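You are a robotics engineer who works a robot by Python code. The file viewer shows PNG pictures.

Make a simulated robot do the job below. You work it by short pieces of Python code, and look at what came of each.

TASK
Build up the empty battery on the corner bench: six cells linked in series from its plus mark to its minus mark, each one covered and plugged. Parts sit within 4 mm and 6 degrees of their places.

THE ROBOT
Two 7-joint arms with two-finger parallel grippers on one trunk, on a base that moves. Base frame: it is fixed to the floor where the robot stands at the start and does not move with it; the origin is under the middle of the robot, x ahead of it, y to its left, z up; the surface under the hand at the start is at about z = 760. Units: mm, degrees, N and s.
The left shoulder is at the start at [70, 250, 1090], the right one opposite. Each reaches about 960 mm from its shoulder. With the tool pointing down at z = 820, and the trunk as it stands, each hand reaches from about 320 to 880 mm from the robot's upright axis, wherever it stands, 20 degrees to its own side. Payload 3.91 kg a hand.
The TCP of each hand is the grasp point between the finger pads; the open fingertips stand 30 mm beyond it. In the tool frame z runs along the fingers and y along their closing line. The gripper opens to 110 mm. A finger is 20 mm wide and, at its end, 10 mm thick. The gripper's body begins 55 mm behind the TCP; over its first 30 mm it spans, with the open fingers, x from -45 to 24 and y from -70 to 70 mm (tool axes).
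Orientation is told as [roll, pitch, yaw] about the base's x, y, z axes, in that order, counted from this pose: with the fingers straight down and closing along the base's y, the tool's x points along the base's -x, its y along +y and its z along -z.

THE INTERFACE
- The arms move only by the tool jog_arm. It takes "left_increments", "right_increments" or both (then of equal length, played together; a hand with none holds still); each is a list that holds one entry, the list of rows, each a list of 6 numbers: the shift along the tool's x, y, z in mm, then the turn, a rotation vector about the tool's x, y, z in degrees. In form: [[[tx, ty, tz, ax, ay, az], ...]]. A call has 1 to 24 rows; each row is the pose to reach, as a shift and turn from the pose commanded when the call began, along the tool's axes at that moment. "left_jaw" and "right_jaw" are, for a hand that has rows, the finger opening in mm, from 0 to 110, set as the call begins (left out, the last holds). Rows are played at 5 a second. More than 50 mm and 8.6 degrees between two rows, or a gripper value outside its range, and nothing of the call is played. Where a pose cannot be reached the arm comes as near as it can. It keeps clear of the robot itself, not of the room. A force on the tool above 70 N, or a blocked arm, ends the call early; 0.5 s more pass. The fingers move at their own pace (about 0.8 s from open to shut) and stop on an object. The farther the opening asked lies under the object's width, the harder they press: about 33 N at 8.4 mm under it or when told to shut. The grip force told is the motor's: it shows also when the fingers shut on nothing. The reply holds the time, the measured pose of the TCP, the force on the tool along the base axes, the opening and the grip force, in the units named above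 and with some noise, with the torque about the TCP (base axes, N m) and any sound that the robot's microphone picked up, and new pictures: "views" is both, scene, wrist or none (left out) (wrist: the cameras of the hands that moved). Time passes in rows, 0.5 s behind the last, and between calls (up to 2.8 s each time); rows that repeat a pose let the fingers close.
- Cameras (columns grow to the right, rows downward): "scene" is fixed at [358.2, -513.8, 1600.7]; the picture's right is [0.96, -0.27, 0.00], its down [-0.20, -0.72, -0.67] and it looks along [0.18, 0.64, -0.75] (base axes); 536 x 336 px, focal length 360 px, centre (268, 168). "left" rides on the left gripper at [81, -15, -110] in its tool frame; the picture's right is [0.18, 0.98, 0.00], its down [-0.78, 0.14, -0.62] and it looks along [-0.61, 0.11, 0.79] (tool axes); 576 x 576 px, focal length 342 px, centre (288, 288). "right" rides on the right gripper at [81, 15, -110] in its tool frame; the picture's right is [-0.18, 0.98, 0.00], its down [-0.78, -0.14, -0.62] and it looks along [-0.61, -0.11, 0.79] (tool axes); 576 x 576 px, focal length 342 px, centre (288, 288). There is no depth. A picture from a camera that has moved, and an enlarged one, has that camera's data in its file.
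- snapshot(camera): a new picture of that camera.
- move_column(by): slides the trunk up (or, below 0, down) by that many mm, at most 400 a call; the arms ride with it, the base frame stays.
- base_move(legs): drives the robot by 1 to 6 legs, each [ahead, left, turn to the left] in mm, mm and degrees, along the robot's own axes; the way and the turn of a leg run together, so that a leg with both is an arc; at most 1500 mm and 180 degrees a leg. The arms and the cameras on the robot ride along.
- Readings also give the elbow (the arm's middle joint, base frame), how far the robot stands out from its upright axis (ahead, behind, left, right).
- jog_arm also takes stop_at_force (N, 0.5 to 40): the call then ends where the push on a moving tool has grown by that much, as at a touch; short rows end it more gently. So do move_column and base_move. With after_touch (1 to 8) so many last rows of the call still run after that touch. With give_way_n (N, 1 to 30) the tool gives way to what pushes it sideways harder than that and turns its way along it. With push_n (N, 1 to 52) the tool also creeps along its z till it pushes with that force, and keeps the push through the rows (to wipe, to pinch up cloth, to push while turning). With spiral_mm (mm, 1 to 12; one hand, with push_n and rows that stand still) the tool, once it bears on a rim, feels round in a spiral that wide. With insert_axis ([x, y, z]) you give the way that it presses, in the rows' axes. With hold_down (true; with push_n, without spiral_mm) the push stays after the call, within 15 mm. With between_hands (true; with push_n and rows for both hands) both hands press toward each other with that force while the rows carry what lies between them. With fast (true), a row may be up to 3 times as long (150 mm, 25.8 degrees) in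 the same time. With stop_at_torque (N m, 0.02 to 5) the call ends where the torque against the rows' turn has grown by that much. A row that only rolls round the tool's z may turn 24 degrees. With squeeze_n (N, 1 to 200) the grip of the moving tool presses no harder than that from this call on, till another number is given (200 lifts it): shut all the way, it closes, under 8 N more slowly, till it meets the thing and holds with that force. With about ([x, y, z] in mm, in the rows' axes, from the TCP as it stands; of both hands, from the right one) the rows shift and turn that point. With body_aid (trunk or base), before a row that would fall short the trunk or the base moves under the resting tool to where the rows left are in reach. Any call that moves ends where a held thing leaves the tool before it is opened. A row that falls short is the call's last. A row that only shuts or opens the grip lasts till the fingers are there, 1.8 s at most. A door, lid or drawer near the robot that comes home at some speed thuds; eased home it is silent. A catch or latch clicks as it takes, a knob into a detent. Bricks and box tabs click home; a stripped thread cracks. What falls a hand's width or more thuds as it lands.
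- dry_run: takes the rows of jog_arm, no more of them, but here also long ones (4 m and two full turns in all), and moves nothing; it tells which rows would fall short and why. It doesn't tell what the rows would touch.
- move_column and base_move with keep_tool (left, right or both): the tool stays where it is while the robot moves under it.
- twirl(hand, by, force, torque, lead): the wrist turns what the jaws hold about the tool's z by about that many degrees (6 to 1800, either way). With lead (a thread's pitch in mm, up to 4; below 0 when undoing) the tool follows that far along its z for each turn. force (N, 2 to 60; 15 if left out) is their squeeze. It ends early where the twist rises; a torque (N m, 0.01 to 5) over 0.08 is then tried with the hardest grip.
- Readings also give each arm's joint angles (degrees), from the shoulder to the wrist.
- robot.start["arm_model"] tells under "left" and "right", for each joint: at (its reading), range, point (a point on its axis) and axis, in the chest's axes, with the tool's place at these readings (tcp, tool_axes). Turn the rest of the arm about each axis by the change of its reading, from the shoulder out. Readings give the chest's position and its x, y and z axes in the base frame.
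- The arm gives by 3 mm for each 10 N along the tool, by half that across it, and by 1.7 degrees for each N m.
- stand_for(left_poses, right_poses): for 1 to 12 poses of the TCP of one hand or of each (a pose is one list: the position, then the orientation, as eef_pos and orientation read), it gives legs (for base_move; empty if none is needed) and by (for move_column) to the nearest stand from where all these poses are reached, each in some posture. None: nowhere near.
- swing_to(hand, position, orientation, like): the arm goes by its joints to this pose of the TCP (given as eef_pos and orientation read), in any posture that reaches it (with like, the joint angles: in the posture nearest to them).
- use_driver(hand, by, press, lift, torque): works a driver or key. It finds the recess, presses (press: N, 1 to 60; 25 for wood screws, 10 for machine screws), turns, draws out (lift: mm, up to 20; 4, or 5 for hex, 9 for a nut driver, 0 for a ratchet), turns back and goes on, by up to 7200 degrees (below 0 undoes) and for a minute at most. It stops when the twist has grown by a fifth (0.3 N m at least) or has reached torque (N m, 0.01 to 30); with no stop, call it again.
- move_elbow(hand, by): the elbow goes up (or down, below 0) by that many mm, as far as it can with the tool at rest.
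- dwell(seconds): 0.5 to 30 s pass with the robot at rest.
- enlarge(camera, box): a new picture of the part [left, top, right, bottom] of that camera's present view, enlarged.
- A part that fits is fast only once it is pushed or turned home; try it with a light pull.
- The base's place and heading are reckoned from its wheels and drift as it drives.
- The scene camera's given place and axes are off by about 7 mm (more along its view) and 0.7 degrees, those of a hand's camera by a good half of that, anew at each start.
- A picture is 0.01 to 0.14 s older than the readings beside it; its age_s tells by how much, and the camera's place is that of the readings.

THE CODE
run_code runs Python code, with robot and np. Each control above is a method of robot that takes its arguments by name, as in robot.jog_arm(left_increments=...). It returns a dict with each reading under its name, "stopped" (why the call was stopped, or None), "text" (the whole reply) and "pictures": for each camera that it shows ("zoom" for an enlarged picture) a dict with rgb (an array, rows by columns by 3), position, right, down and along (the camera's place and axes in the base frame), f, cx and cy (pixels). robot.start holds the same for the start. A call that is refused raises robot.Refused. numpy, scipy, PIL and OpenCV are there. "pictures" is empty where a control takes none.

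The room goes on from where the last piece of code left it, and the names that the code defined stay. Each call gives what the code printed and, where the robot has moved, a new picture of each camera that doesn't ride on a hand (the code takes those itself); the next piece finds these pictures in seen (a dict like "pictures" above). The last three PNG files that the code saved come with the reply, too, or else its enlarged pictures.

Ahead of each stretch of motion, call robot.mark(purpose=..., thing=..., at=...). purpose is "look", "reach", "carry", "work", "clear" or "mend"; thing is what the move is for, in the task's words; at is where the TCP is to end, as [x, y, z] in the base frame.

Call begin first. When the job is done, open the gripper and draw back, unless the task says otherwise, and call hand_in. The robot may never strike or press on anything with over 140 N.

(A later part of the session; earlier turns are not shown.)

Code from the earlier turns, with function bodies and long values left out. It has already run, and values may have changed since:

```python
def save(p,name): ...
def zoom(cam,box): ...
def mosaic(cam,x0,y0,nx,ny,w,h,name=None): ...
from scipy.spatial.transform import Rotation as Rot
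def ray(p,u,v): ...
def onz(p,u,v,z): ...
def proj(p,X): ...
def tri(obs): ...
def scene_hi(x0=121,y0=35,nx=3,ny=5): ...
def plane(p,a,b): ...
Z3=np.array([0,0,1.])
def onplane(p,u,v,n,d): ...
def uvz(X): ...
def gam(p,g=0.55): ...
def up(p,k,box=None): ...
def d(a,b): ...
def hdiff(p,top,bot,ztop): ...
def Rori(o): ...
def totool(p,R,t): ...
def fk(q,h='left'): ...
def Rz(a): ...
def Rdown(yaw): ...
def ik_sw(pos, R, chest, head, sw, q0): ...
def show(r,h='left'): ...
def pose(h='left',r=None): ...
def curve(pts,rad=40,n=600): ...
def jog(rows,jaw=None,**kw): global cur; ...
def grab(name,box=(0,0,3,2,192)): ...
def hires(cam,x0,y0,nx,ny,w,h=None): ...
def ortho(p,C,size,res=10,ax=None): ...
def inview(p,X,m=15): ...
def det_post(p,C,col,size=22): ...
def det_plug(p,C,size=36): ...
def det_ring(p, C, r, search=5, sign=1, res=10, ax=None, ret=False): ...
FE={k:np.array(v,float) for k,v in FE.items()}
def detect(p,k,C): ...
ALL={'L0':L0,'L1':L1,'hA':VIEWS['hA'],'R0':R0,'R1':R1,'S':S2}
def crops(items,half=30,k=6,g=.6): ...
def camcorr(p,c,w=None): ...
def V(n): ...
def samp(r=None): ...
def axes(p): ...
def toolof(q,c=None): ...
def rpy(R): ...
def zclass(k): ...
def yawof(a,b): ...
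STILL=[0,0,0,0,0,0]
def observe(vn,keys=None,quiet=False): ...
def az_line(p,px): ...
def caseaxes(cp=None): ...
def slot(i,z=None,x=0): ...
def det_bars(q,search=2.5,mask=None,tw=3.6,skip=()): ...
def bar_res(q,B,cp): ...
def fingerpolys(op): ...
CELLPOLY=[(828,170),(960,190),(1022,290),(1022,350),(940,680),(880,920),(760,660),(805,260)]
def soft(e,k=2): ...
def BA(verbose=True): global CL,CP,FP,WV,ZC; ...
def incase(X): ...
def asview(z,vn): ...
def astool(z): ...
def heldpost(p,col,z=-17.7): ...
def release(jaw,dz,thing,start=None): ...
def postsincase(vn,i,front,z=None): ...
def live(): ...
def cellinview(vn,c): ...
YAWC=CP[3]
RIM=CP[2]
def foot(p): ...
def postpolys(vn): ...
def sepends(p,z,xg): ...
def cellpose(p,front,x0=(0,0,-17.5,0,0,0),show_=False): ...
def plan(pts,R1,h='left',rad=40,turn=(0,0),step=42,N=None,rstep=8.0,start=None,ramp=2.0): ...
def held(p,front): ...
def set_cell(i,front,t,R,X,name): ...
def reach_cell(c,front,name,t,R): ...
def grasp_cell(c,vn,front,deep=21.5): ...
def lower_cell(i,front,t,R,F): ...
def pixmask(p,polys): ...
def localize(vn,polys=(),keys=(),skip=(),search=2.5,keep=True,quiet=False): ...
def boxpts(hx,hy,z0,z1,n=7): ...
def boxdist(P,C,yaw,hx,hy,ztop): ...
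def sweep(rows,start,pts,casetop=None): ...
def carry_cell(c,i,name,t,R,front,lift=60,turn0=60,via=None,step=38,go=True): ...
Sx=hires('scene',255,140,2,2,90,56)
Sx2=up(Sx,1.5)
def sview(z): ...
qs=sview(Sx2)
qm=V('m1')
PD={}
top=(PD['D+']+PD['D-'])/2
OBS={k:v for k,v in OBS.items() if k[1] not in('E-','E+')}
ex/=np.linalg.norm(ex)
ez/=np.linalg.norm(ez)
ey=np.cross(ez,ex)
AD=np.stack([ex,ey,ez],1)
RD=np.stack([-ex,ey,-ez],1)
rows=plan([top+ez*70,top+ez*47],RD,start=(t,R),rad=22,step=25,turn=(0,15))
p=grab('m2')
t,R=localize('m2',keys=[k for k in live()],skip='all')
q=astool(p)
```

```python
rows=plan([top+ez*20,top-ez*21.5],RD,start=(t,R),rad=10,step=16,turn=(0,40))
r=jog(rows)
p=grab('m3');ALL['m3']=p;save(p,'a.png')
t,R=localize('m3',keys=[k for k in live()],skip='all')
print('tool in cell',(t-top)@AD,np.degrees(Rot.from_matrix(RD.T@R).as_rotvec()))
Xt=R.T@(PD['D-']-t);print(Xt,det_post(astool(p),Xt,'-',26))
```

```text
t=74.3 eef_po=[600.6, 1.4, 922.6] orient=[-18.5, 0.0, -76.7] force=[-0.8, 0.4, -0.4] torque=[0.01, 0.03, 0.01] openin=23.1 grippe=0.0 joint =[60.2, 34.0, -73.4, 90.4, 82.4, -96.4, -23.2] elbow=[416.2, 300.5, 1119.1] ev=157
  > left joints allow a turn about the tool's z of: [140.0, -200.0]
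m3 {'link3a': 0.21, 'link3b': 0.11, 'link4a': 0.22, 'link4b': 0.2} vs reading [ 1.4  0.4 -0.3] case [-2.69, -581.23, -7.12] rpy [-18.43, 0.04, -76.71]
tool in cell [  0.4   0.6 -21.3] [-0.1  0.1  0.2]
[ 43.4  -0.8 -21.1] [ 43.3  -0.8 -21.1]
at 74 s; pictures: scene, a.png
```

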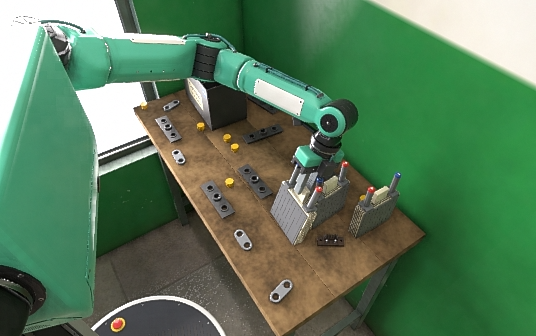

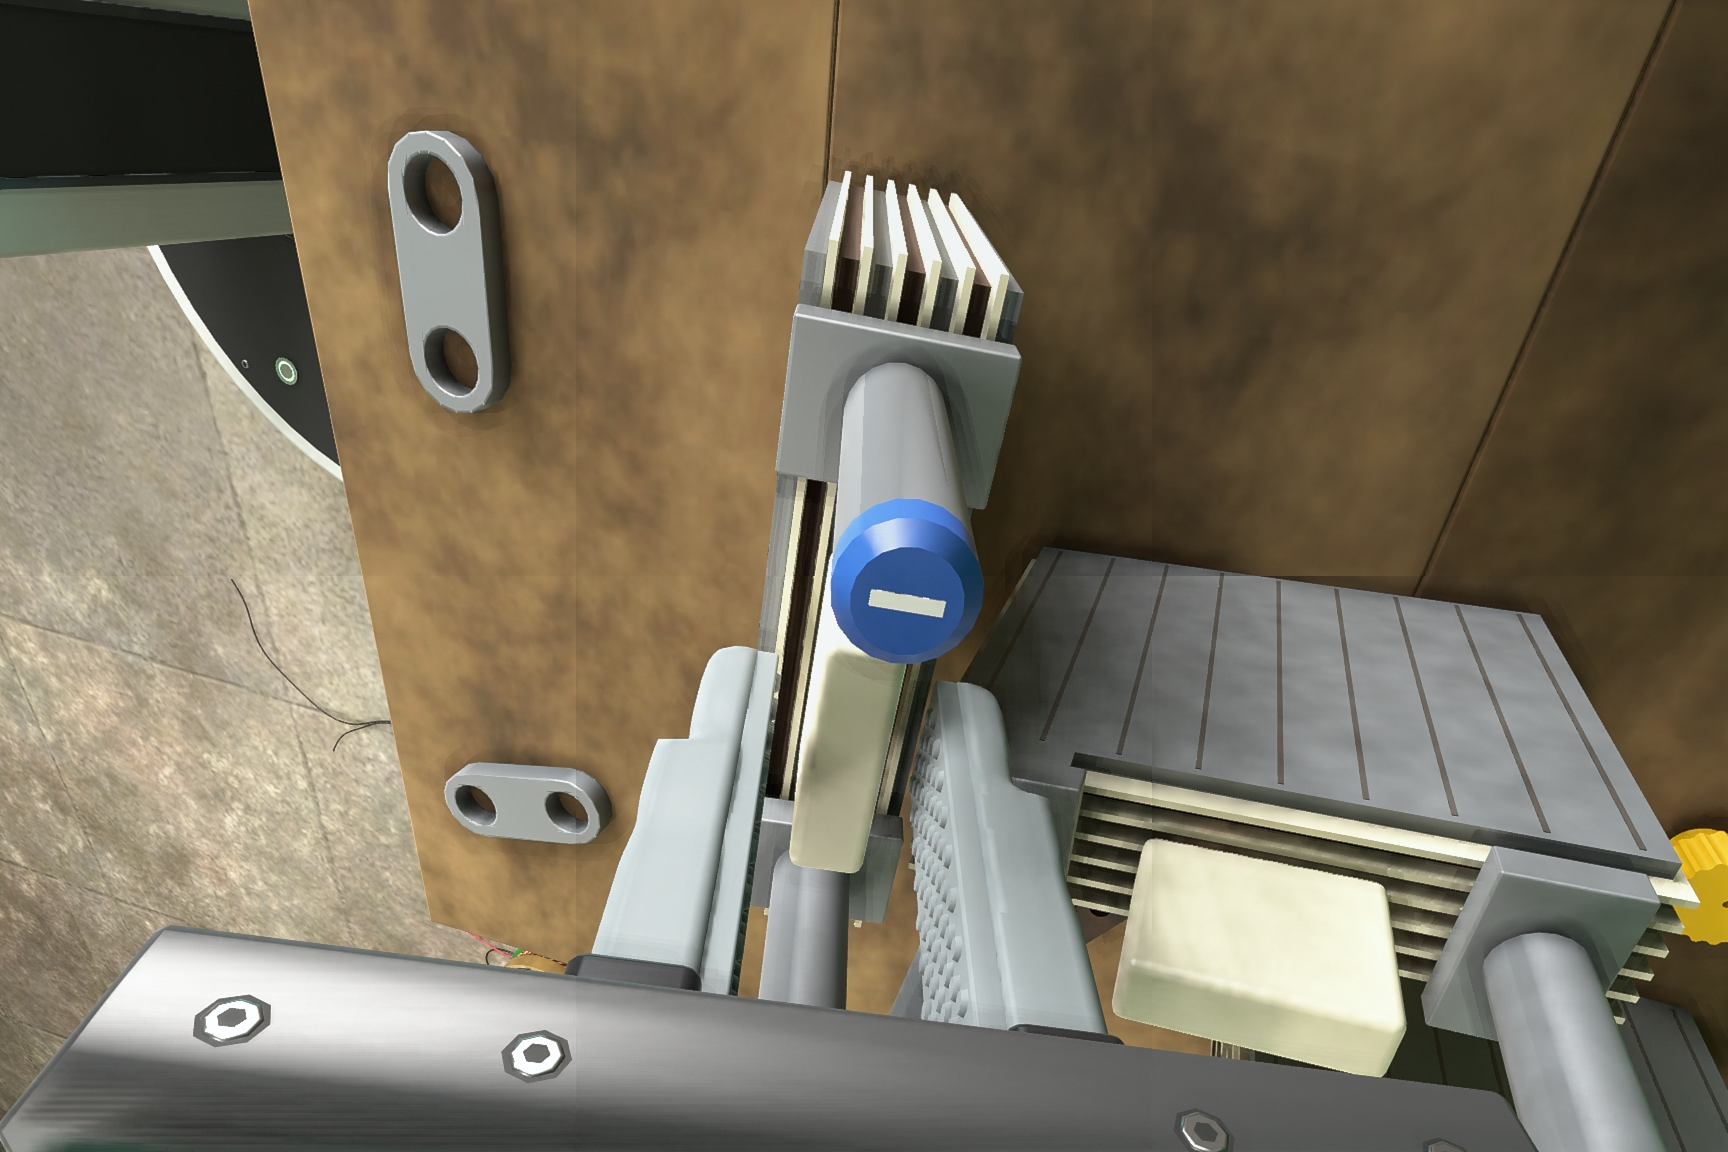

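```python
r=jog([STILL]*2,jaw=0);assert 10<r['left_opening']<13.5
piv=top+AD@[0,16.3,-188.5];print('pivot',piv)
t,R=toolof(V('m3'));t=t+(pose()[0]-ALL['m3']['t']);R=pose()[1]
R1_=Rdown(yawof(PD['D-'],PD['D+']));rv=Rot.from_matrix(R1_@R.T).as_rotvec();print(np.degrees(rv))
rows=[]
for s in np.linspace(0,1,11)[1:]:
    w=3*s*s-2*s**3;Q=Rot.from_rotvec(rv*w).as_matrix()
    rows.append(np.r_[R.T@(piv+Q@(t-piv)-t),np.degrees(Rot.from_matrix(R.T@Q@R).as_rotvec())].round(3).tolist())
print(np.array(rows)[-1])
r=jog(rows)
p=grab('m4');ALL['m4']=p;save(p,'a.png')
t,R=localize('m4',[CELLPOLY],keys=[k for k in live()],skip='all')
print(t,held(p,'-'),cellpose(p,'-'))
save(up(hires('scene',255,140,2,2,90,56),1.0),'b.png')
```

```text
t=75.1 eef_po=[600.7, 2.9, 921.5] orient=[-18.2, 0.1, -76.5] force=[-0.2, -0.8, 0.7] torque=[0.0, -0.08, 0.12] openin=12.0 grippe=33.6 joint =[60.2, 34.2, -73.4, 90.5, 82.4, -96.4, -22.9] elbow=[417.9, 300.4, 1117.8] ev=157
  > left joints allow a turn about the tool's z of: [140.0, -200.0]
pivot [564.8  -6.7 758.7]
[  4.2 -17.7   0. ]
[  0.3 -51.3  12.7 -18.2  -0.1  -0. ]
t=77.4 eef_po=[549.7, -8.4, 926.2] orient=[0.0, 0.1, -76.4] force=[-0.3, 0.8, -0.6] torque=[0.09, -0.11, 0.03] openin=12.0 grippe=33.1 joint =[58.1, 39.0, -76.7, 111.0, 64.4, -91.5, -7.9] elbow=[395.0, 330.8, 1116.6] ev=193
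  > left joints allow a turn about the tool's z of: [170.0, -200.0]
m4 {'link3a': 0.24, 'link3b': 0.17, 'link4a': 0.01, 'link4b': 0.09} vs reading [ 0.7 -0.9  0.3] case [-55.36, -578.8, -2.86] rpy [0.01, 0.12, -76.36]
[550.4  -9.3 926.5] [ 42.8   0.  -22.4] {'post': array([ 40.6,   0.6, -17.5]), 'wy': np.float64(15.35), 'foot': array([ 61. ,   0.2, 172. ])}
at 77 s; pictures: scene, a.png, b.png
```

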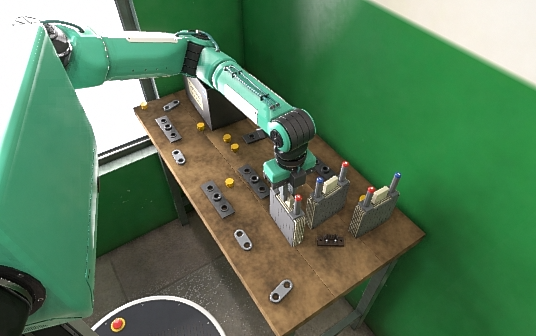

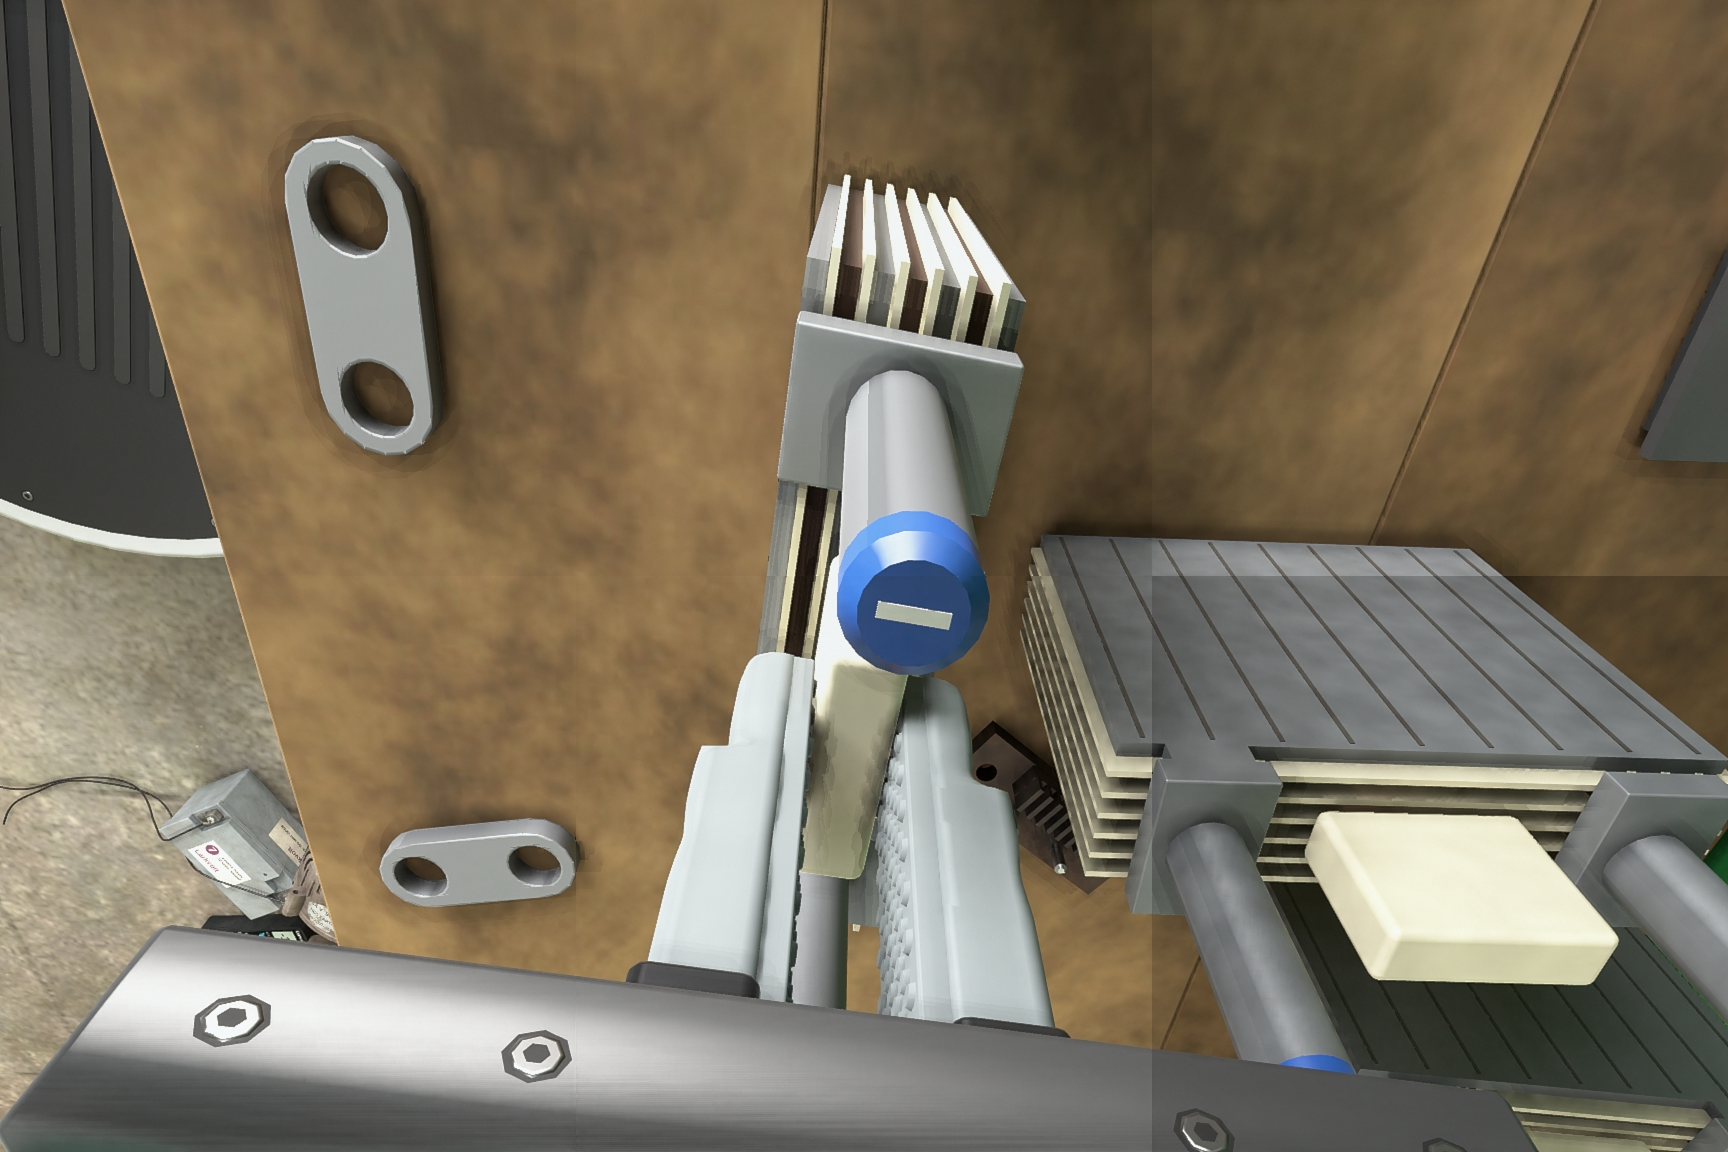

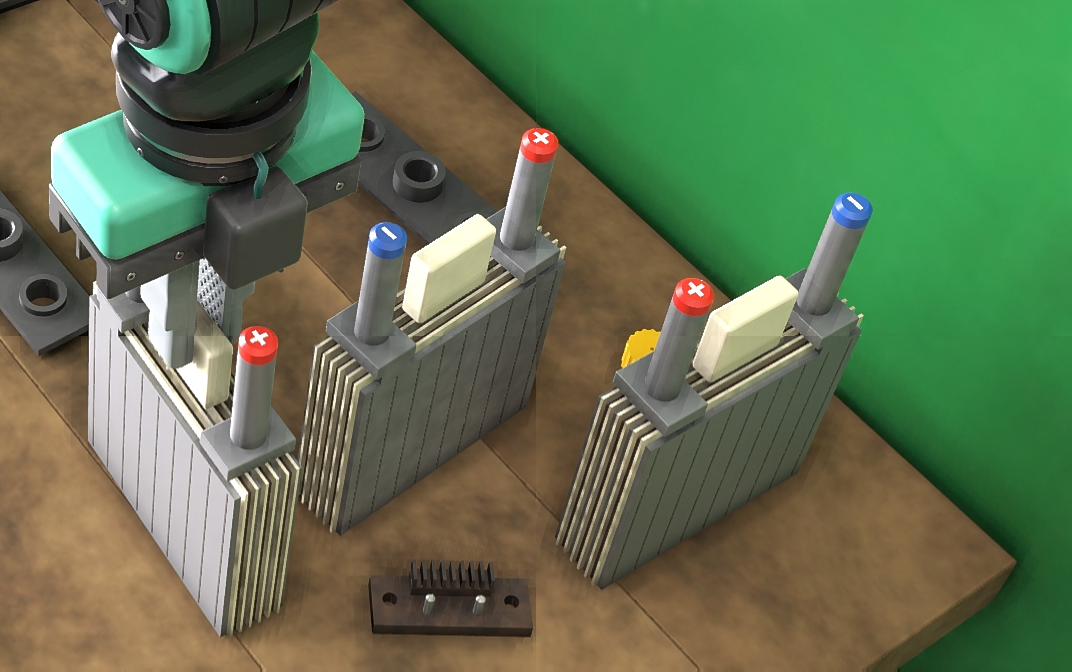

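```python
robot.mark(purpose='carry',thing='fourth cell into its slot',at=slot(2,RIM+6).round().tolist())
def sprof(n,a,b,ramp):
    """0..1 over rows a..b with a trapezoid speed"""
    tt=np.linspace(0,n,n*100+1);ra=min(ramp,(b-a)/2);v=np.clip(np.minimum((tt-a)/ra,(b-tt)/ra),0,1);u=np.cumsum(v);u/=u[-1]
    return np.interp(np.arange(1,n+1),tt,u)
def mkrows(t,R,P,Rs): return [np.r_[R.T@(p-t),np.degrees(Rot.from_matrix(R.T@Q).as_rotvec())].round(3).tolist() for p,Q in zip(P,Rs)]
w=sprof(7,0,7,3.5)
rows=mkrows(t,R,[t+[0,0,22*x] for x in w],[R]*7)
r=jog(rows)
p=grab('m5');ALL['m5']=p
t,R=localize('m5',[CELLPOLY],keys=[k for k in live()],skip='all')
print(t,held(p,'-'),cellpose(p,'-'));save(p,'a.png')
```

```text
t=79.5 eef_po=[549.7, -9.2, 948.1] orient=[-0.3, 0.0, -76.4] force=[0.5, -1.0, -14.5] torque=[-0.01, 0.0, -0.04] openin=12.0 grippe=33.0 joint =[60.0, 39.3, -76.3, 112.2, 66.7, -93.0, -7.0] elbow=[399.9, 332.8, 1129.6] ev=193
  > left joints allow a turn about the tool's z of: [170.0, -190.0]
m5 {'E-': 0.1, 'link3a': 0.13, 'link3b': 0.09, 'link4a': 0.19, 'link4b': 0.15} vs reading [ 1.  -0.3 -0. ] case [-55.2, -579.01, 18.65] rpy [-0.33, 0.09, -76.43]
[550.7  -9.5 948.1] [ 42.5   0.  -21.8] {'post': array([ 40.7,   0.6, -17.5]), 'wy': np.float64(15.4), 'foot': array([ 61. ,   0.4, 172. ])}
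at 80 s; pictures: scene, a.png
```

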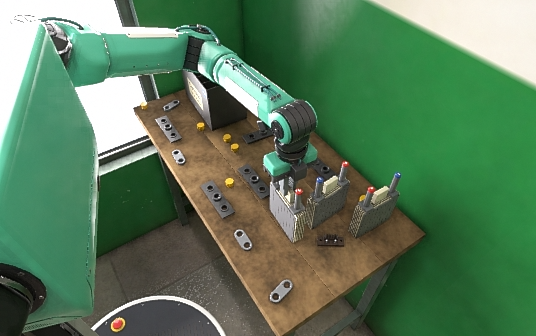

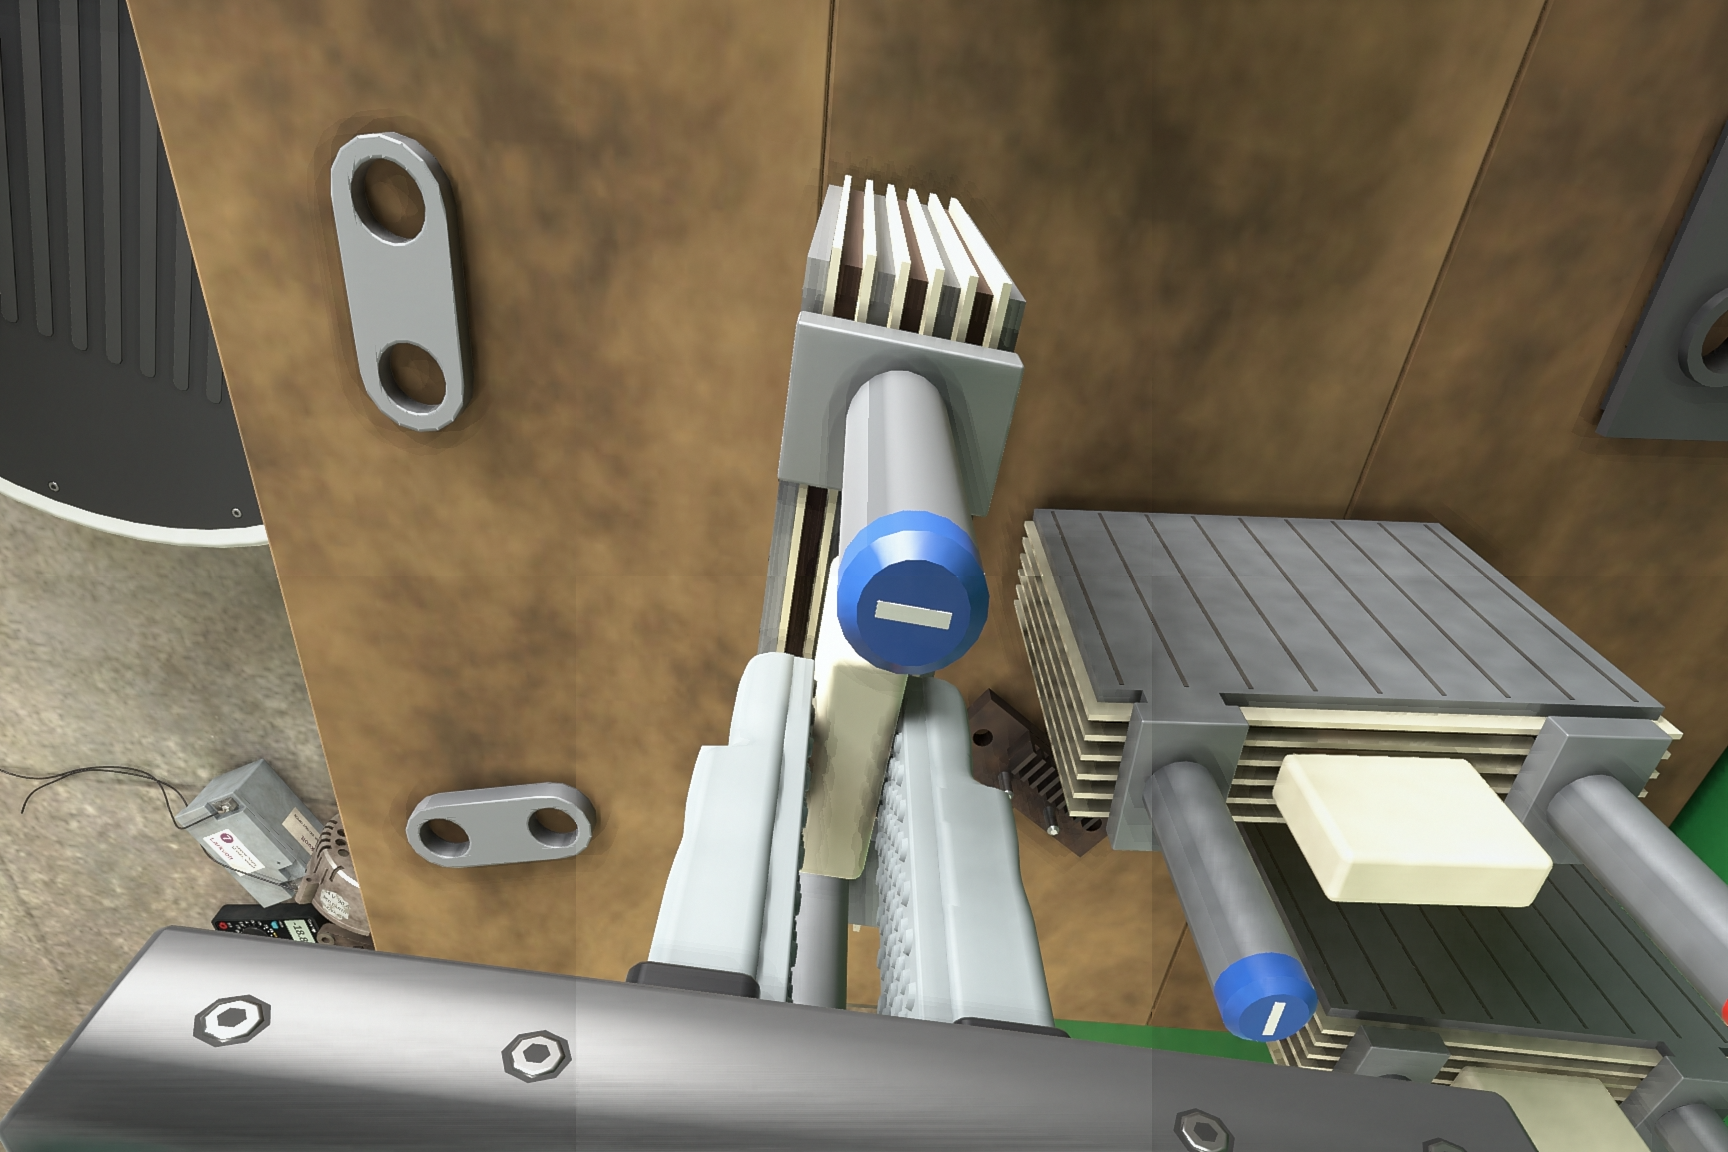

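```python
def slerpR(R0,R1,w):
    rv=Rot.from_matrix(R0.T@R1).as_rotvec();return [R0@Rot.from_rotvec(rv*x).as_matrix() for x in w]
def softmove(t,R,T1,R1,n,xy,z,rot):
    wxy=sprof(n,*xy);wz=sprof(n,*z);wr=sprof(n,*rot)
    P=[np.r_[t[:2]+(T1[:2]-t[:2])*a,t[2]+(T1[2]-t[2])*b] for a,b in zip(wxy,wz)]
    rows=mkrows(t,R,P,slerpR(R,R1,wr));D=np.diff(np.vstack([np.zeros(6),rows]),axis=0)
    acc=np.diff(np.vstack([np.zeros(6),D,np.zeros(6)]),axis=0)[:,:3]*25
    print('step',np.linalg.norm(D[:,:3],axis=1).max().round(1),'turn',np.linalg.norm(D[:,3:],axis=1).max().round(2),'acc',np.abs(acc).max(0))
    return rows
rows=softmove(t,R,np.array([535,180,978.]),Rdown(YAWC),22,(0,20,8),(0,12,6),(8,22,3))
sw=sweep(rows,(t,R),boxpts(62.5,16.5,-22,168));print(sw);assert min(sw.values())>20
r=jog(rows);assert not r['stopped']
p=grab('m6');ALL['m6']=p
t,R=localize('m6',[CELLPOLY],keys=[k for k in live()],skip='all')
print(t,held(p,'-'),cellpose(p,'-'));save(p,'a.png')
```

```text
step 16.1 turn 8.3 acc [49.   7.7 20.8]
{'E': 27.2, 'F': 129.4, 'case': 234.2, 'posts': 368.3, 'wallF': 515.5, 'wallB': 203.1}
t=84.9 eef_po=[535.9, 180.2, 978.2] orient=[-0.1, -0.2, 14.7] force=[-0.1, 1.0, -13.6] torque=[-0.01, 0.02, 0.04] openin=12.0 grippe=33.3 joint =[51.2, 64.3, -62.6, 116.9, 71.9, -89.5, 63.1] elbow=[272.9, 444.1, 1179.9] ev=338
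  > left joints allow a turn about the tool's z of: [230.0, -110.0]
m6 {'plug1': 0.04, 'plug2': 0.04, 'cov1a': 0.06, 'cov1b': 0.05, 'cov2b': 0.01, 'cov5a': 0.06, 'cov5b': 0.03, 'cov6a': 0.03} vs reading [-0.6  0.4 -0.4] case [-21.39, -391.34, 48.38] rpy [-0.08, -0.12, 14.62]
[535.3 180.6 977.8] [ 42.7   0.  -22.1] {'post': array([ 40.6,   0.6, -17.5]), 'wy': np.float64(15.4), 'foot': array([ 61. ,   0.5, 172. ])}
at 85 s; pictures: scene, a.png
```

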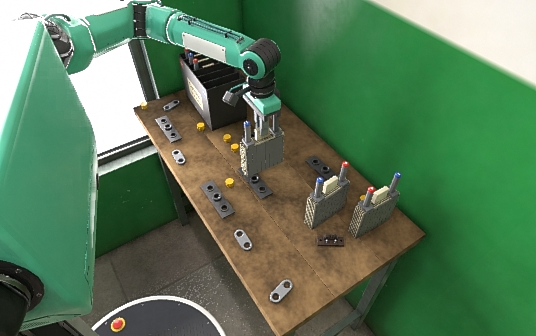

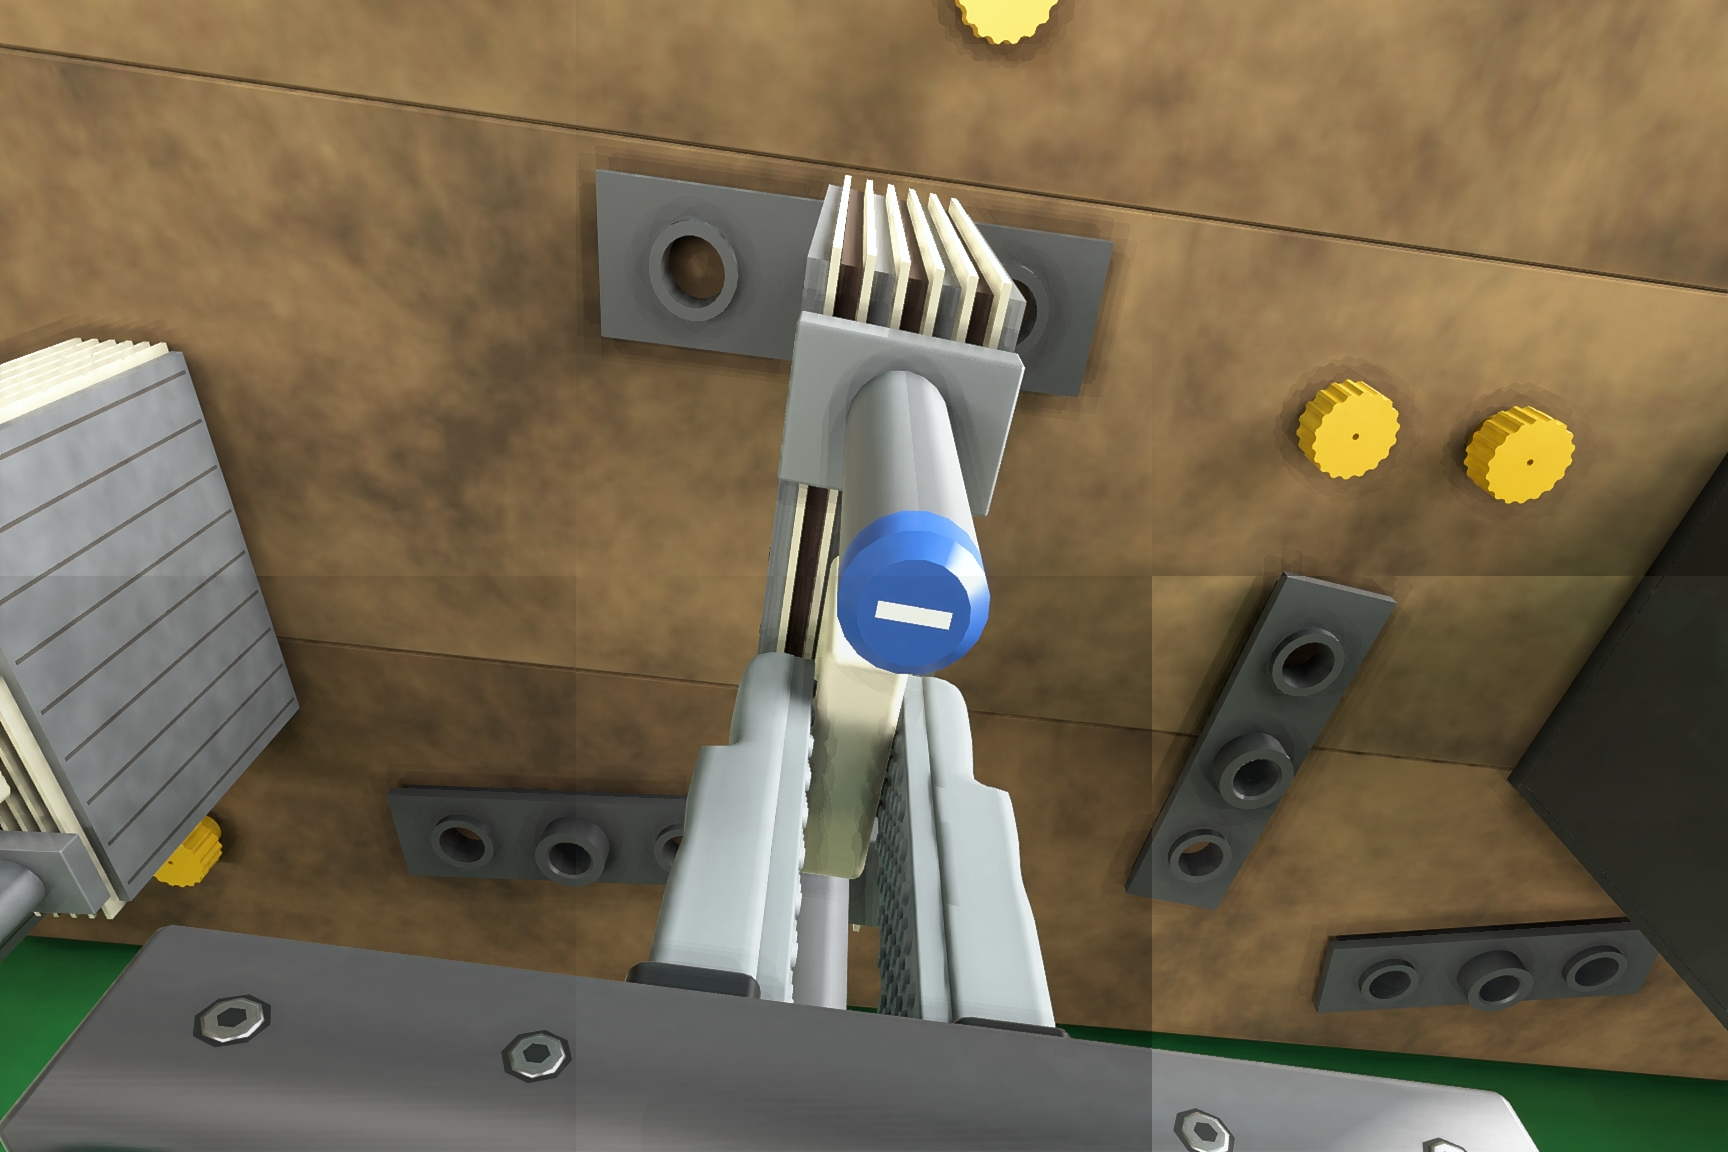

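```python
def at_hover(i,front):
    vn='s%dh'%i;p=grab(vn);ALL[vn]=p;save(gam(p,.7),'a.png')
    t,R=localize(vn,[CELLPOLY]+postpolys(vn),keys=[k for k in live() if k.startswith('cov')])
    X=held(p,front);o=cellpose(p,front);zf=X[2]+189
    F=onplane(astool(p),*proj(astool(p),o['foot']),Z3,zf)-[62.1,.25,0]
    print('post in tool',X,'foot',F,'foot in case',incase(t+R@F)-incase(slot(i)))
    return t,R,X,F
rows=softmove(t,R,slot(2,RIM+167+20),Rdown(YAWC),21,(0,21,9),(0,12,6),(0,10,3))
sw=sweep(rows,(t,R),boxpts(62.5,16.5,-22,167));print(sw);assert min(sw.values())>12
r=jog(rows);assert not r['stopped']
t,R,X,F=at_hover(2,'-')
```

```text
step 32.5 turn 0.04 acc [ 4.8 86.1 96.4]
{'E': 175.7, 'F': 268.0, 'case': 20.0, 'posts': 15.4, 'wallF': 164.2, 'wallB': 162.0}
t=90.1 eef_po=[458.7, 543.8, 1115.8] orient=[0.0, -0.1, 14.9] force=[-0.2, -0.7, -14.2] torque=[-0.04, 0.02, -0.01] openin=12.0 grippe=33.3 joint =[55.3, 98.5, -57.0, 92.5, 94.7, -88.2, 10.1] elbow=[87.7, 488.8, 1317.1] ev=438
  > left joints allow a turn about the tool's z of: [180.0, -160.0]
s2h {'bars': (83, 0.06), 'cov1a': 0.03, 'cov1b': 0.01, 'cov5b': 0.08} vs reading [ 0.8  0.4 -0.3] case [-1.54, -20.44, 186.07] rpy [0.04, -0.09, 14.93]
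post in tool [ 42.7   0.  -22.2] foot [ -0.8   0.1 166.8] foot in case [-0.5 -0.3 19.2]
at 90 s; pictures: scene, a.png
```

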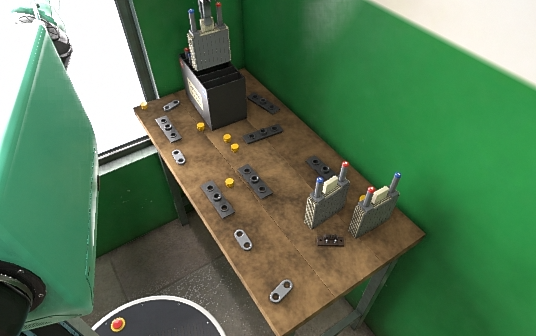

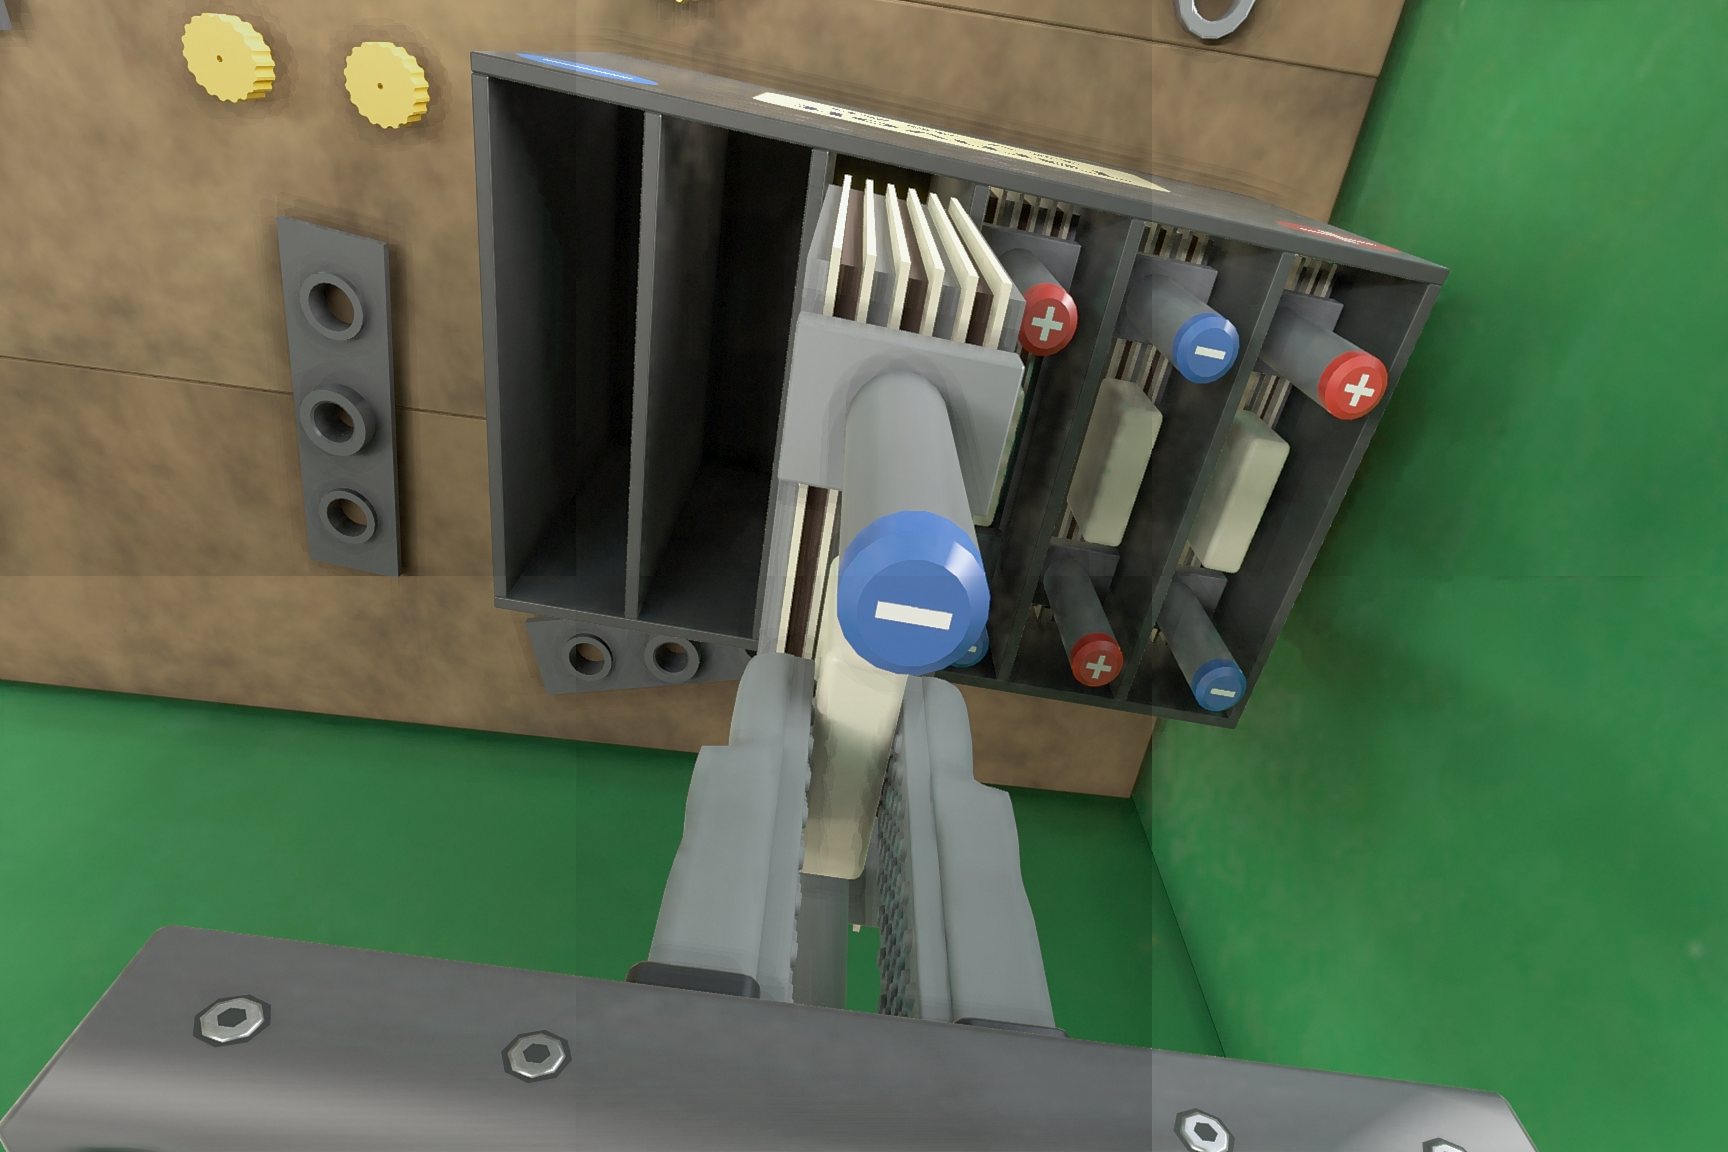

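```python
t,R,X=lower_cell(2,'-',t,R,F)
e=incase(t+R@X)-incase(slot(2));assert abs(e[0]+43)<2.5 and abs(e[1])<2
t,R=set_cell(2,'-',t,R,X,'fourth cell')
t,R=reach_cell('E','-','fifth cell',t,R)
```

```text
[[-0.3  0.1  2.7  0.   0.   0. ]
 [-0.8  0.3 10.9  0.   0.1  0.1]
 [-0.8  0.3 24.5  0.   0.1  0.1]]
t=92.9 eef_po=[459.3, 544.8, 941.8] orient=[-0.1, 0.0, 14.9] force=[0.7, 0.6, -13.7] torque=[-0.01, 0.05, 0.02] openin=12.0 grippe=32.8 joint =[44.2, 92.6, -69.1, 87.9, 93.0, -65.0, 9.8] elbow=[120.4, 491.6, 1290.4] ev=430
  > left joints allow a turn about the tool's z of: [180.0, -160.0]
s2d {'bars': (67, 0.15)} vs reading [ 0.2 -0.4 -0.1] case [-1.43, -20.21, 12.34] rpy [-0.12, 0.03, 14.91]
post in tool [ 42.6   0.  -22.1] in case [-44.1  -0.2  34.5]
err [-44.1  -0.2  34.5]
t=94.7 eef_po=[459.9, 544.9, 934.2] orient=[0.0, 0.0, 14.9] force=[1.0, 0.5, -12.0] torque=[0.1, -0.1, 0.05] openin=12.0 grippe=32.7 joint =[43.7, 92.0, -69.3, 87.2, 92.8, -64.4, 9.6] elbow=[125.3, 491.9, 1286.7] ev=429
STOPPED stopped in row 6 (left hand): the force on the tool changed by as much as was asked; the commanded pose now lies on the row's line, as far along as the tool got
  > left joints allow a turn about the tool's z of: [180.0, -160.0]
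  > stopped in row 6 (left hand): the force on the tool changed by as much as was asked; the commanded pose now lies on the row's line, as far along as the tool got
tcp in case [ -0.9 -19.8   4.8]
t=97.0 eef_po=[460.6, 545.0, 992.9] orient=[0.1, 0.1, 14.9] force=[0.3, 0.6, -0.5] torque=[-0.02, 0.01, -0.02] openin=14.8 grippe=0.1 joint =[46.1, 95.0, -65.0, 89.6, 93.8, -71.3, 9.5] elbow=[109.7, 488.7, 1299.8] ev=431
  > left joints allow a turn about the tool's z of: [180.0, -160.0]
s2r {'bars': (99, 0.11)} vs reading [ 0.1 -1.3 -0.4] case [-0.43, -21.21, 63.05] rpy [0.04, 0.12, 14.89]
posts [[0.68, -0.02], [0.63, 0.16]]
17
t=101.3 eef_po=[665.9, 0.7, 992.0] orient=[-0.3, -0.1, 22.0] force=[0.1, 0.4, -0.3] torque=[-0.02, 0.02, 0.01] openin=30.0 grippe=0.1 joint =[63.4, 32.3, -66.9, 93.1, 67.8, -98.2, 76.3] elbow=[432.1, 292.2, 1133.9] ev=144
  > left joints allow a turn about the tool's z of: [250.0, -100.0]
hE {'E-': 0.16, 'E+': 0.22, 'F+': 0.11, 'cov1b': 0.1, 'cov2b': 0.05, 'cov6b': 0.02} vs reading [ 0.6 -0.2 -0.2] case [59.32, -599.03, 62.41] rpy [-0.27, -0.12, 21.93]
at 101 s; pictures: scene, a.png, b.png
```

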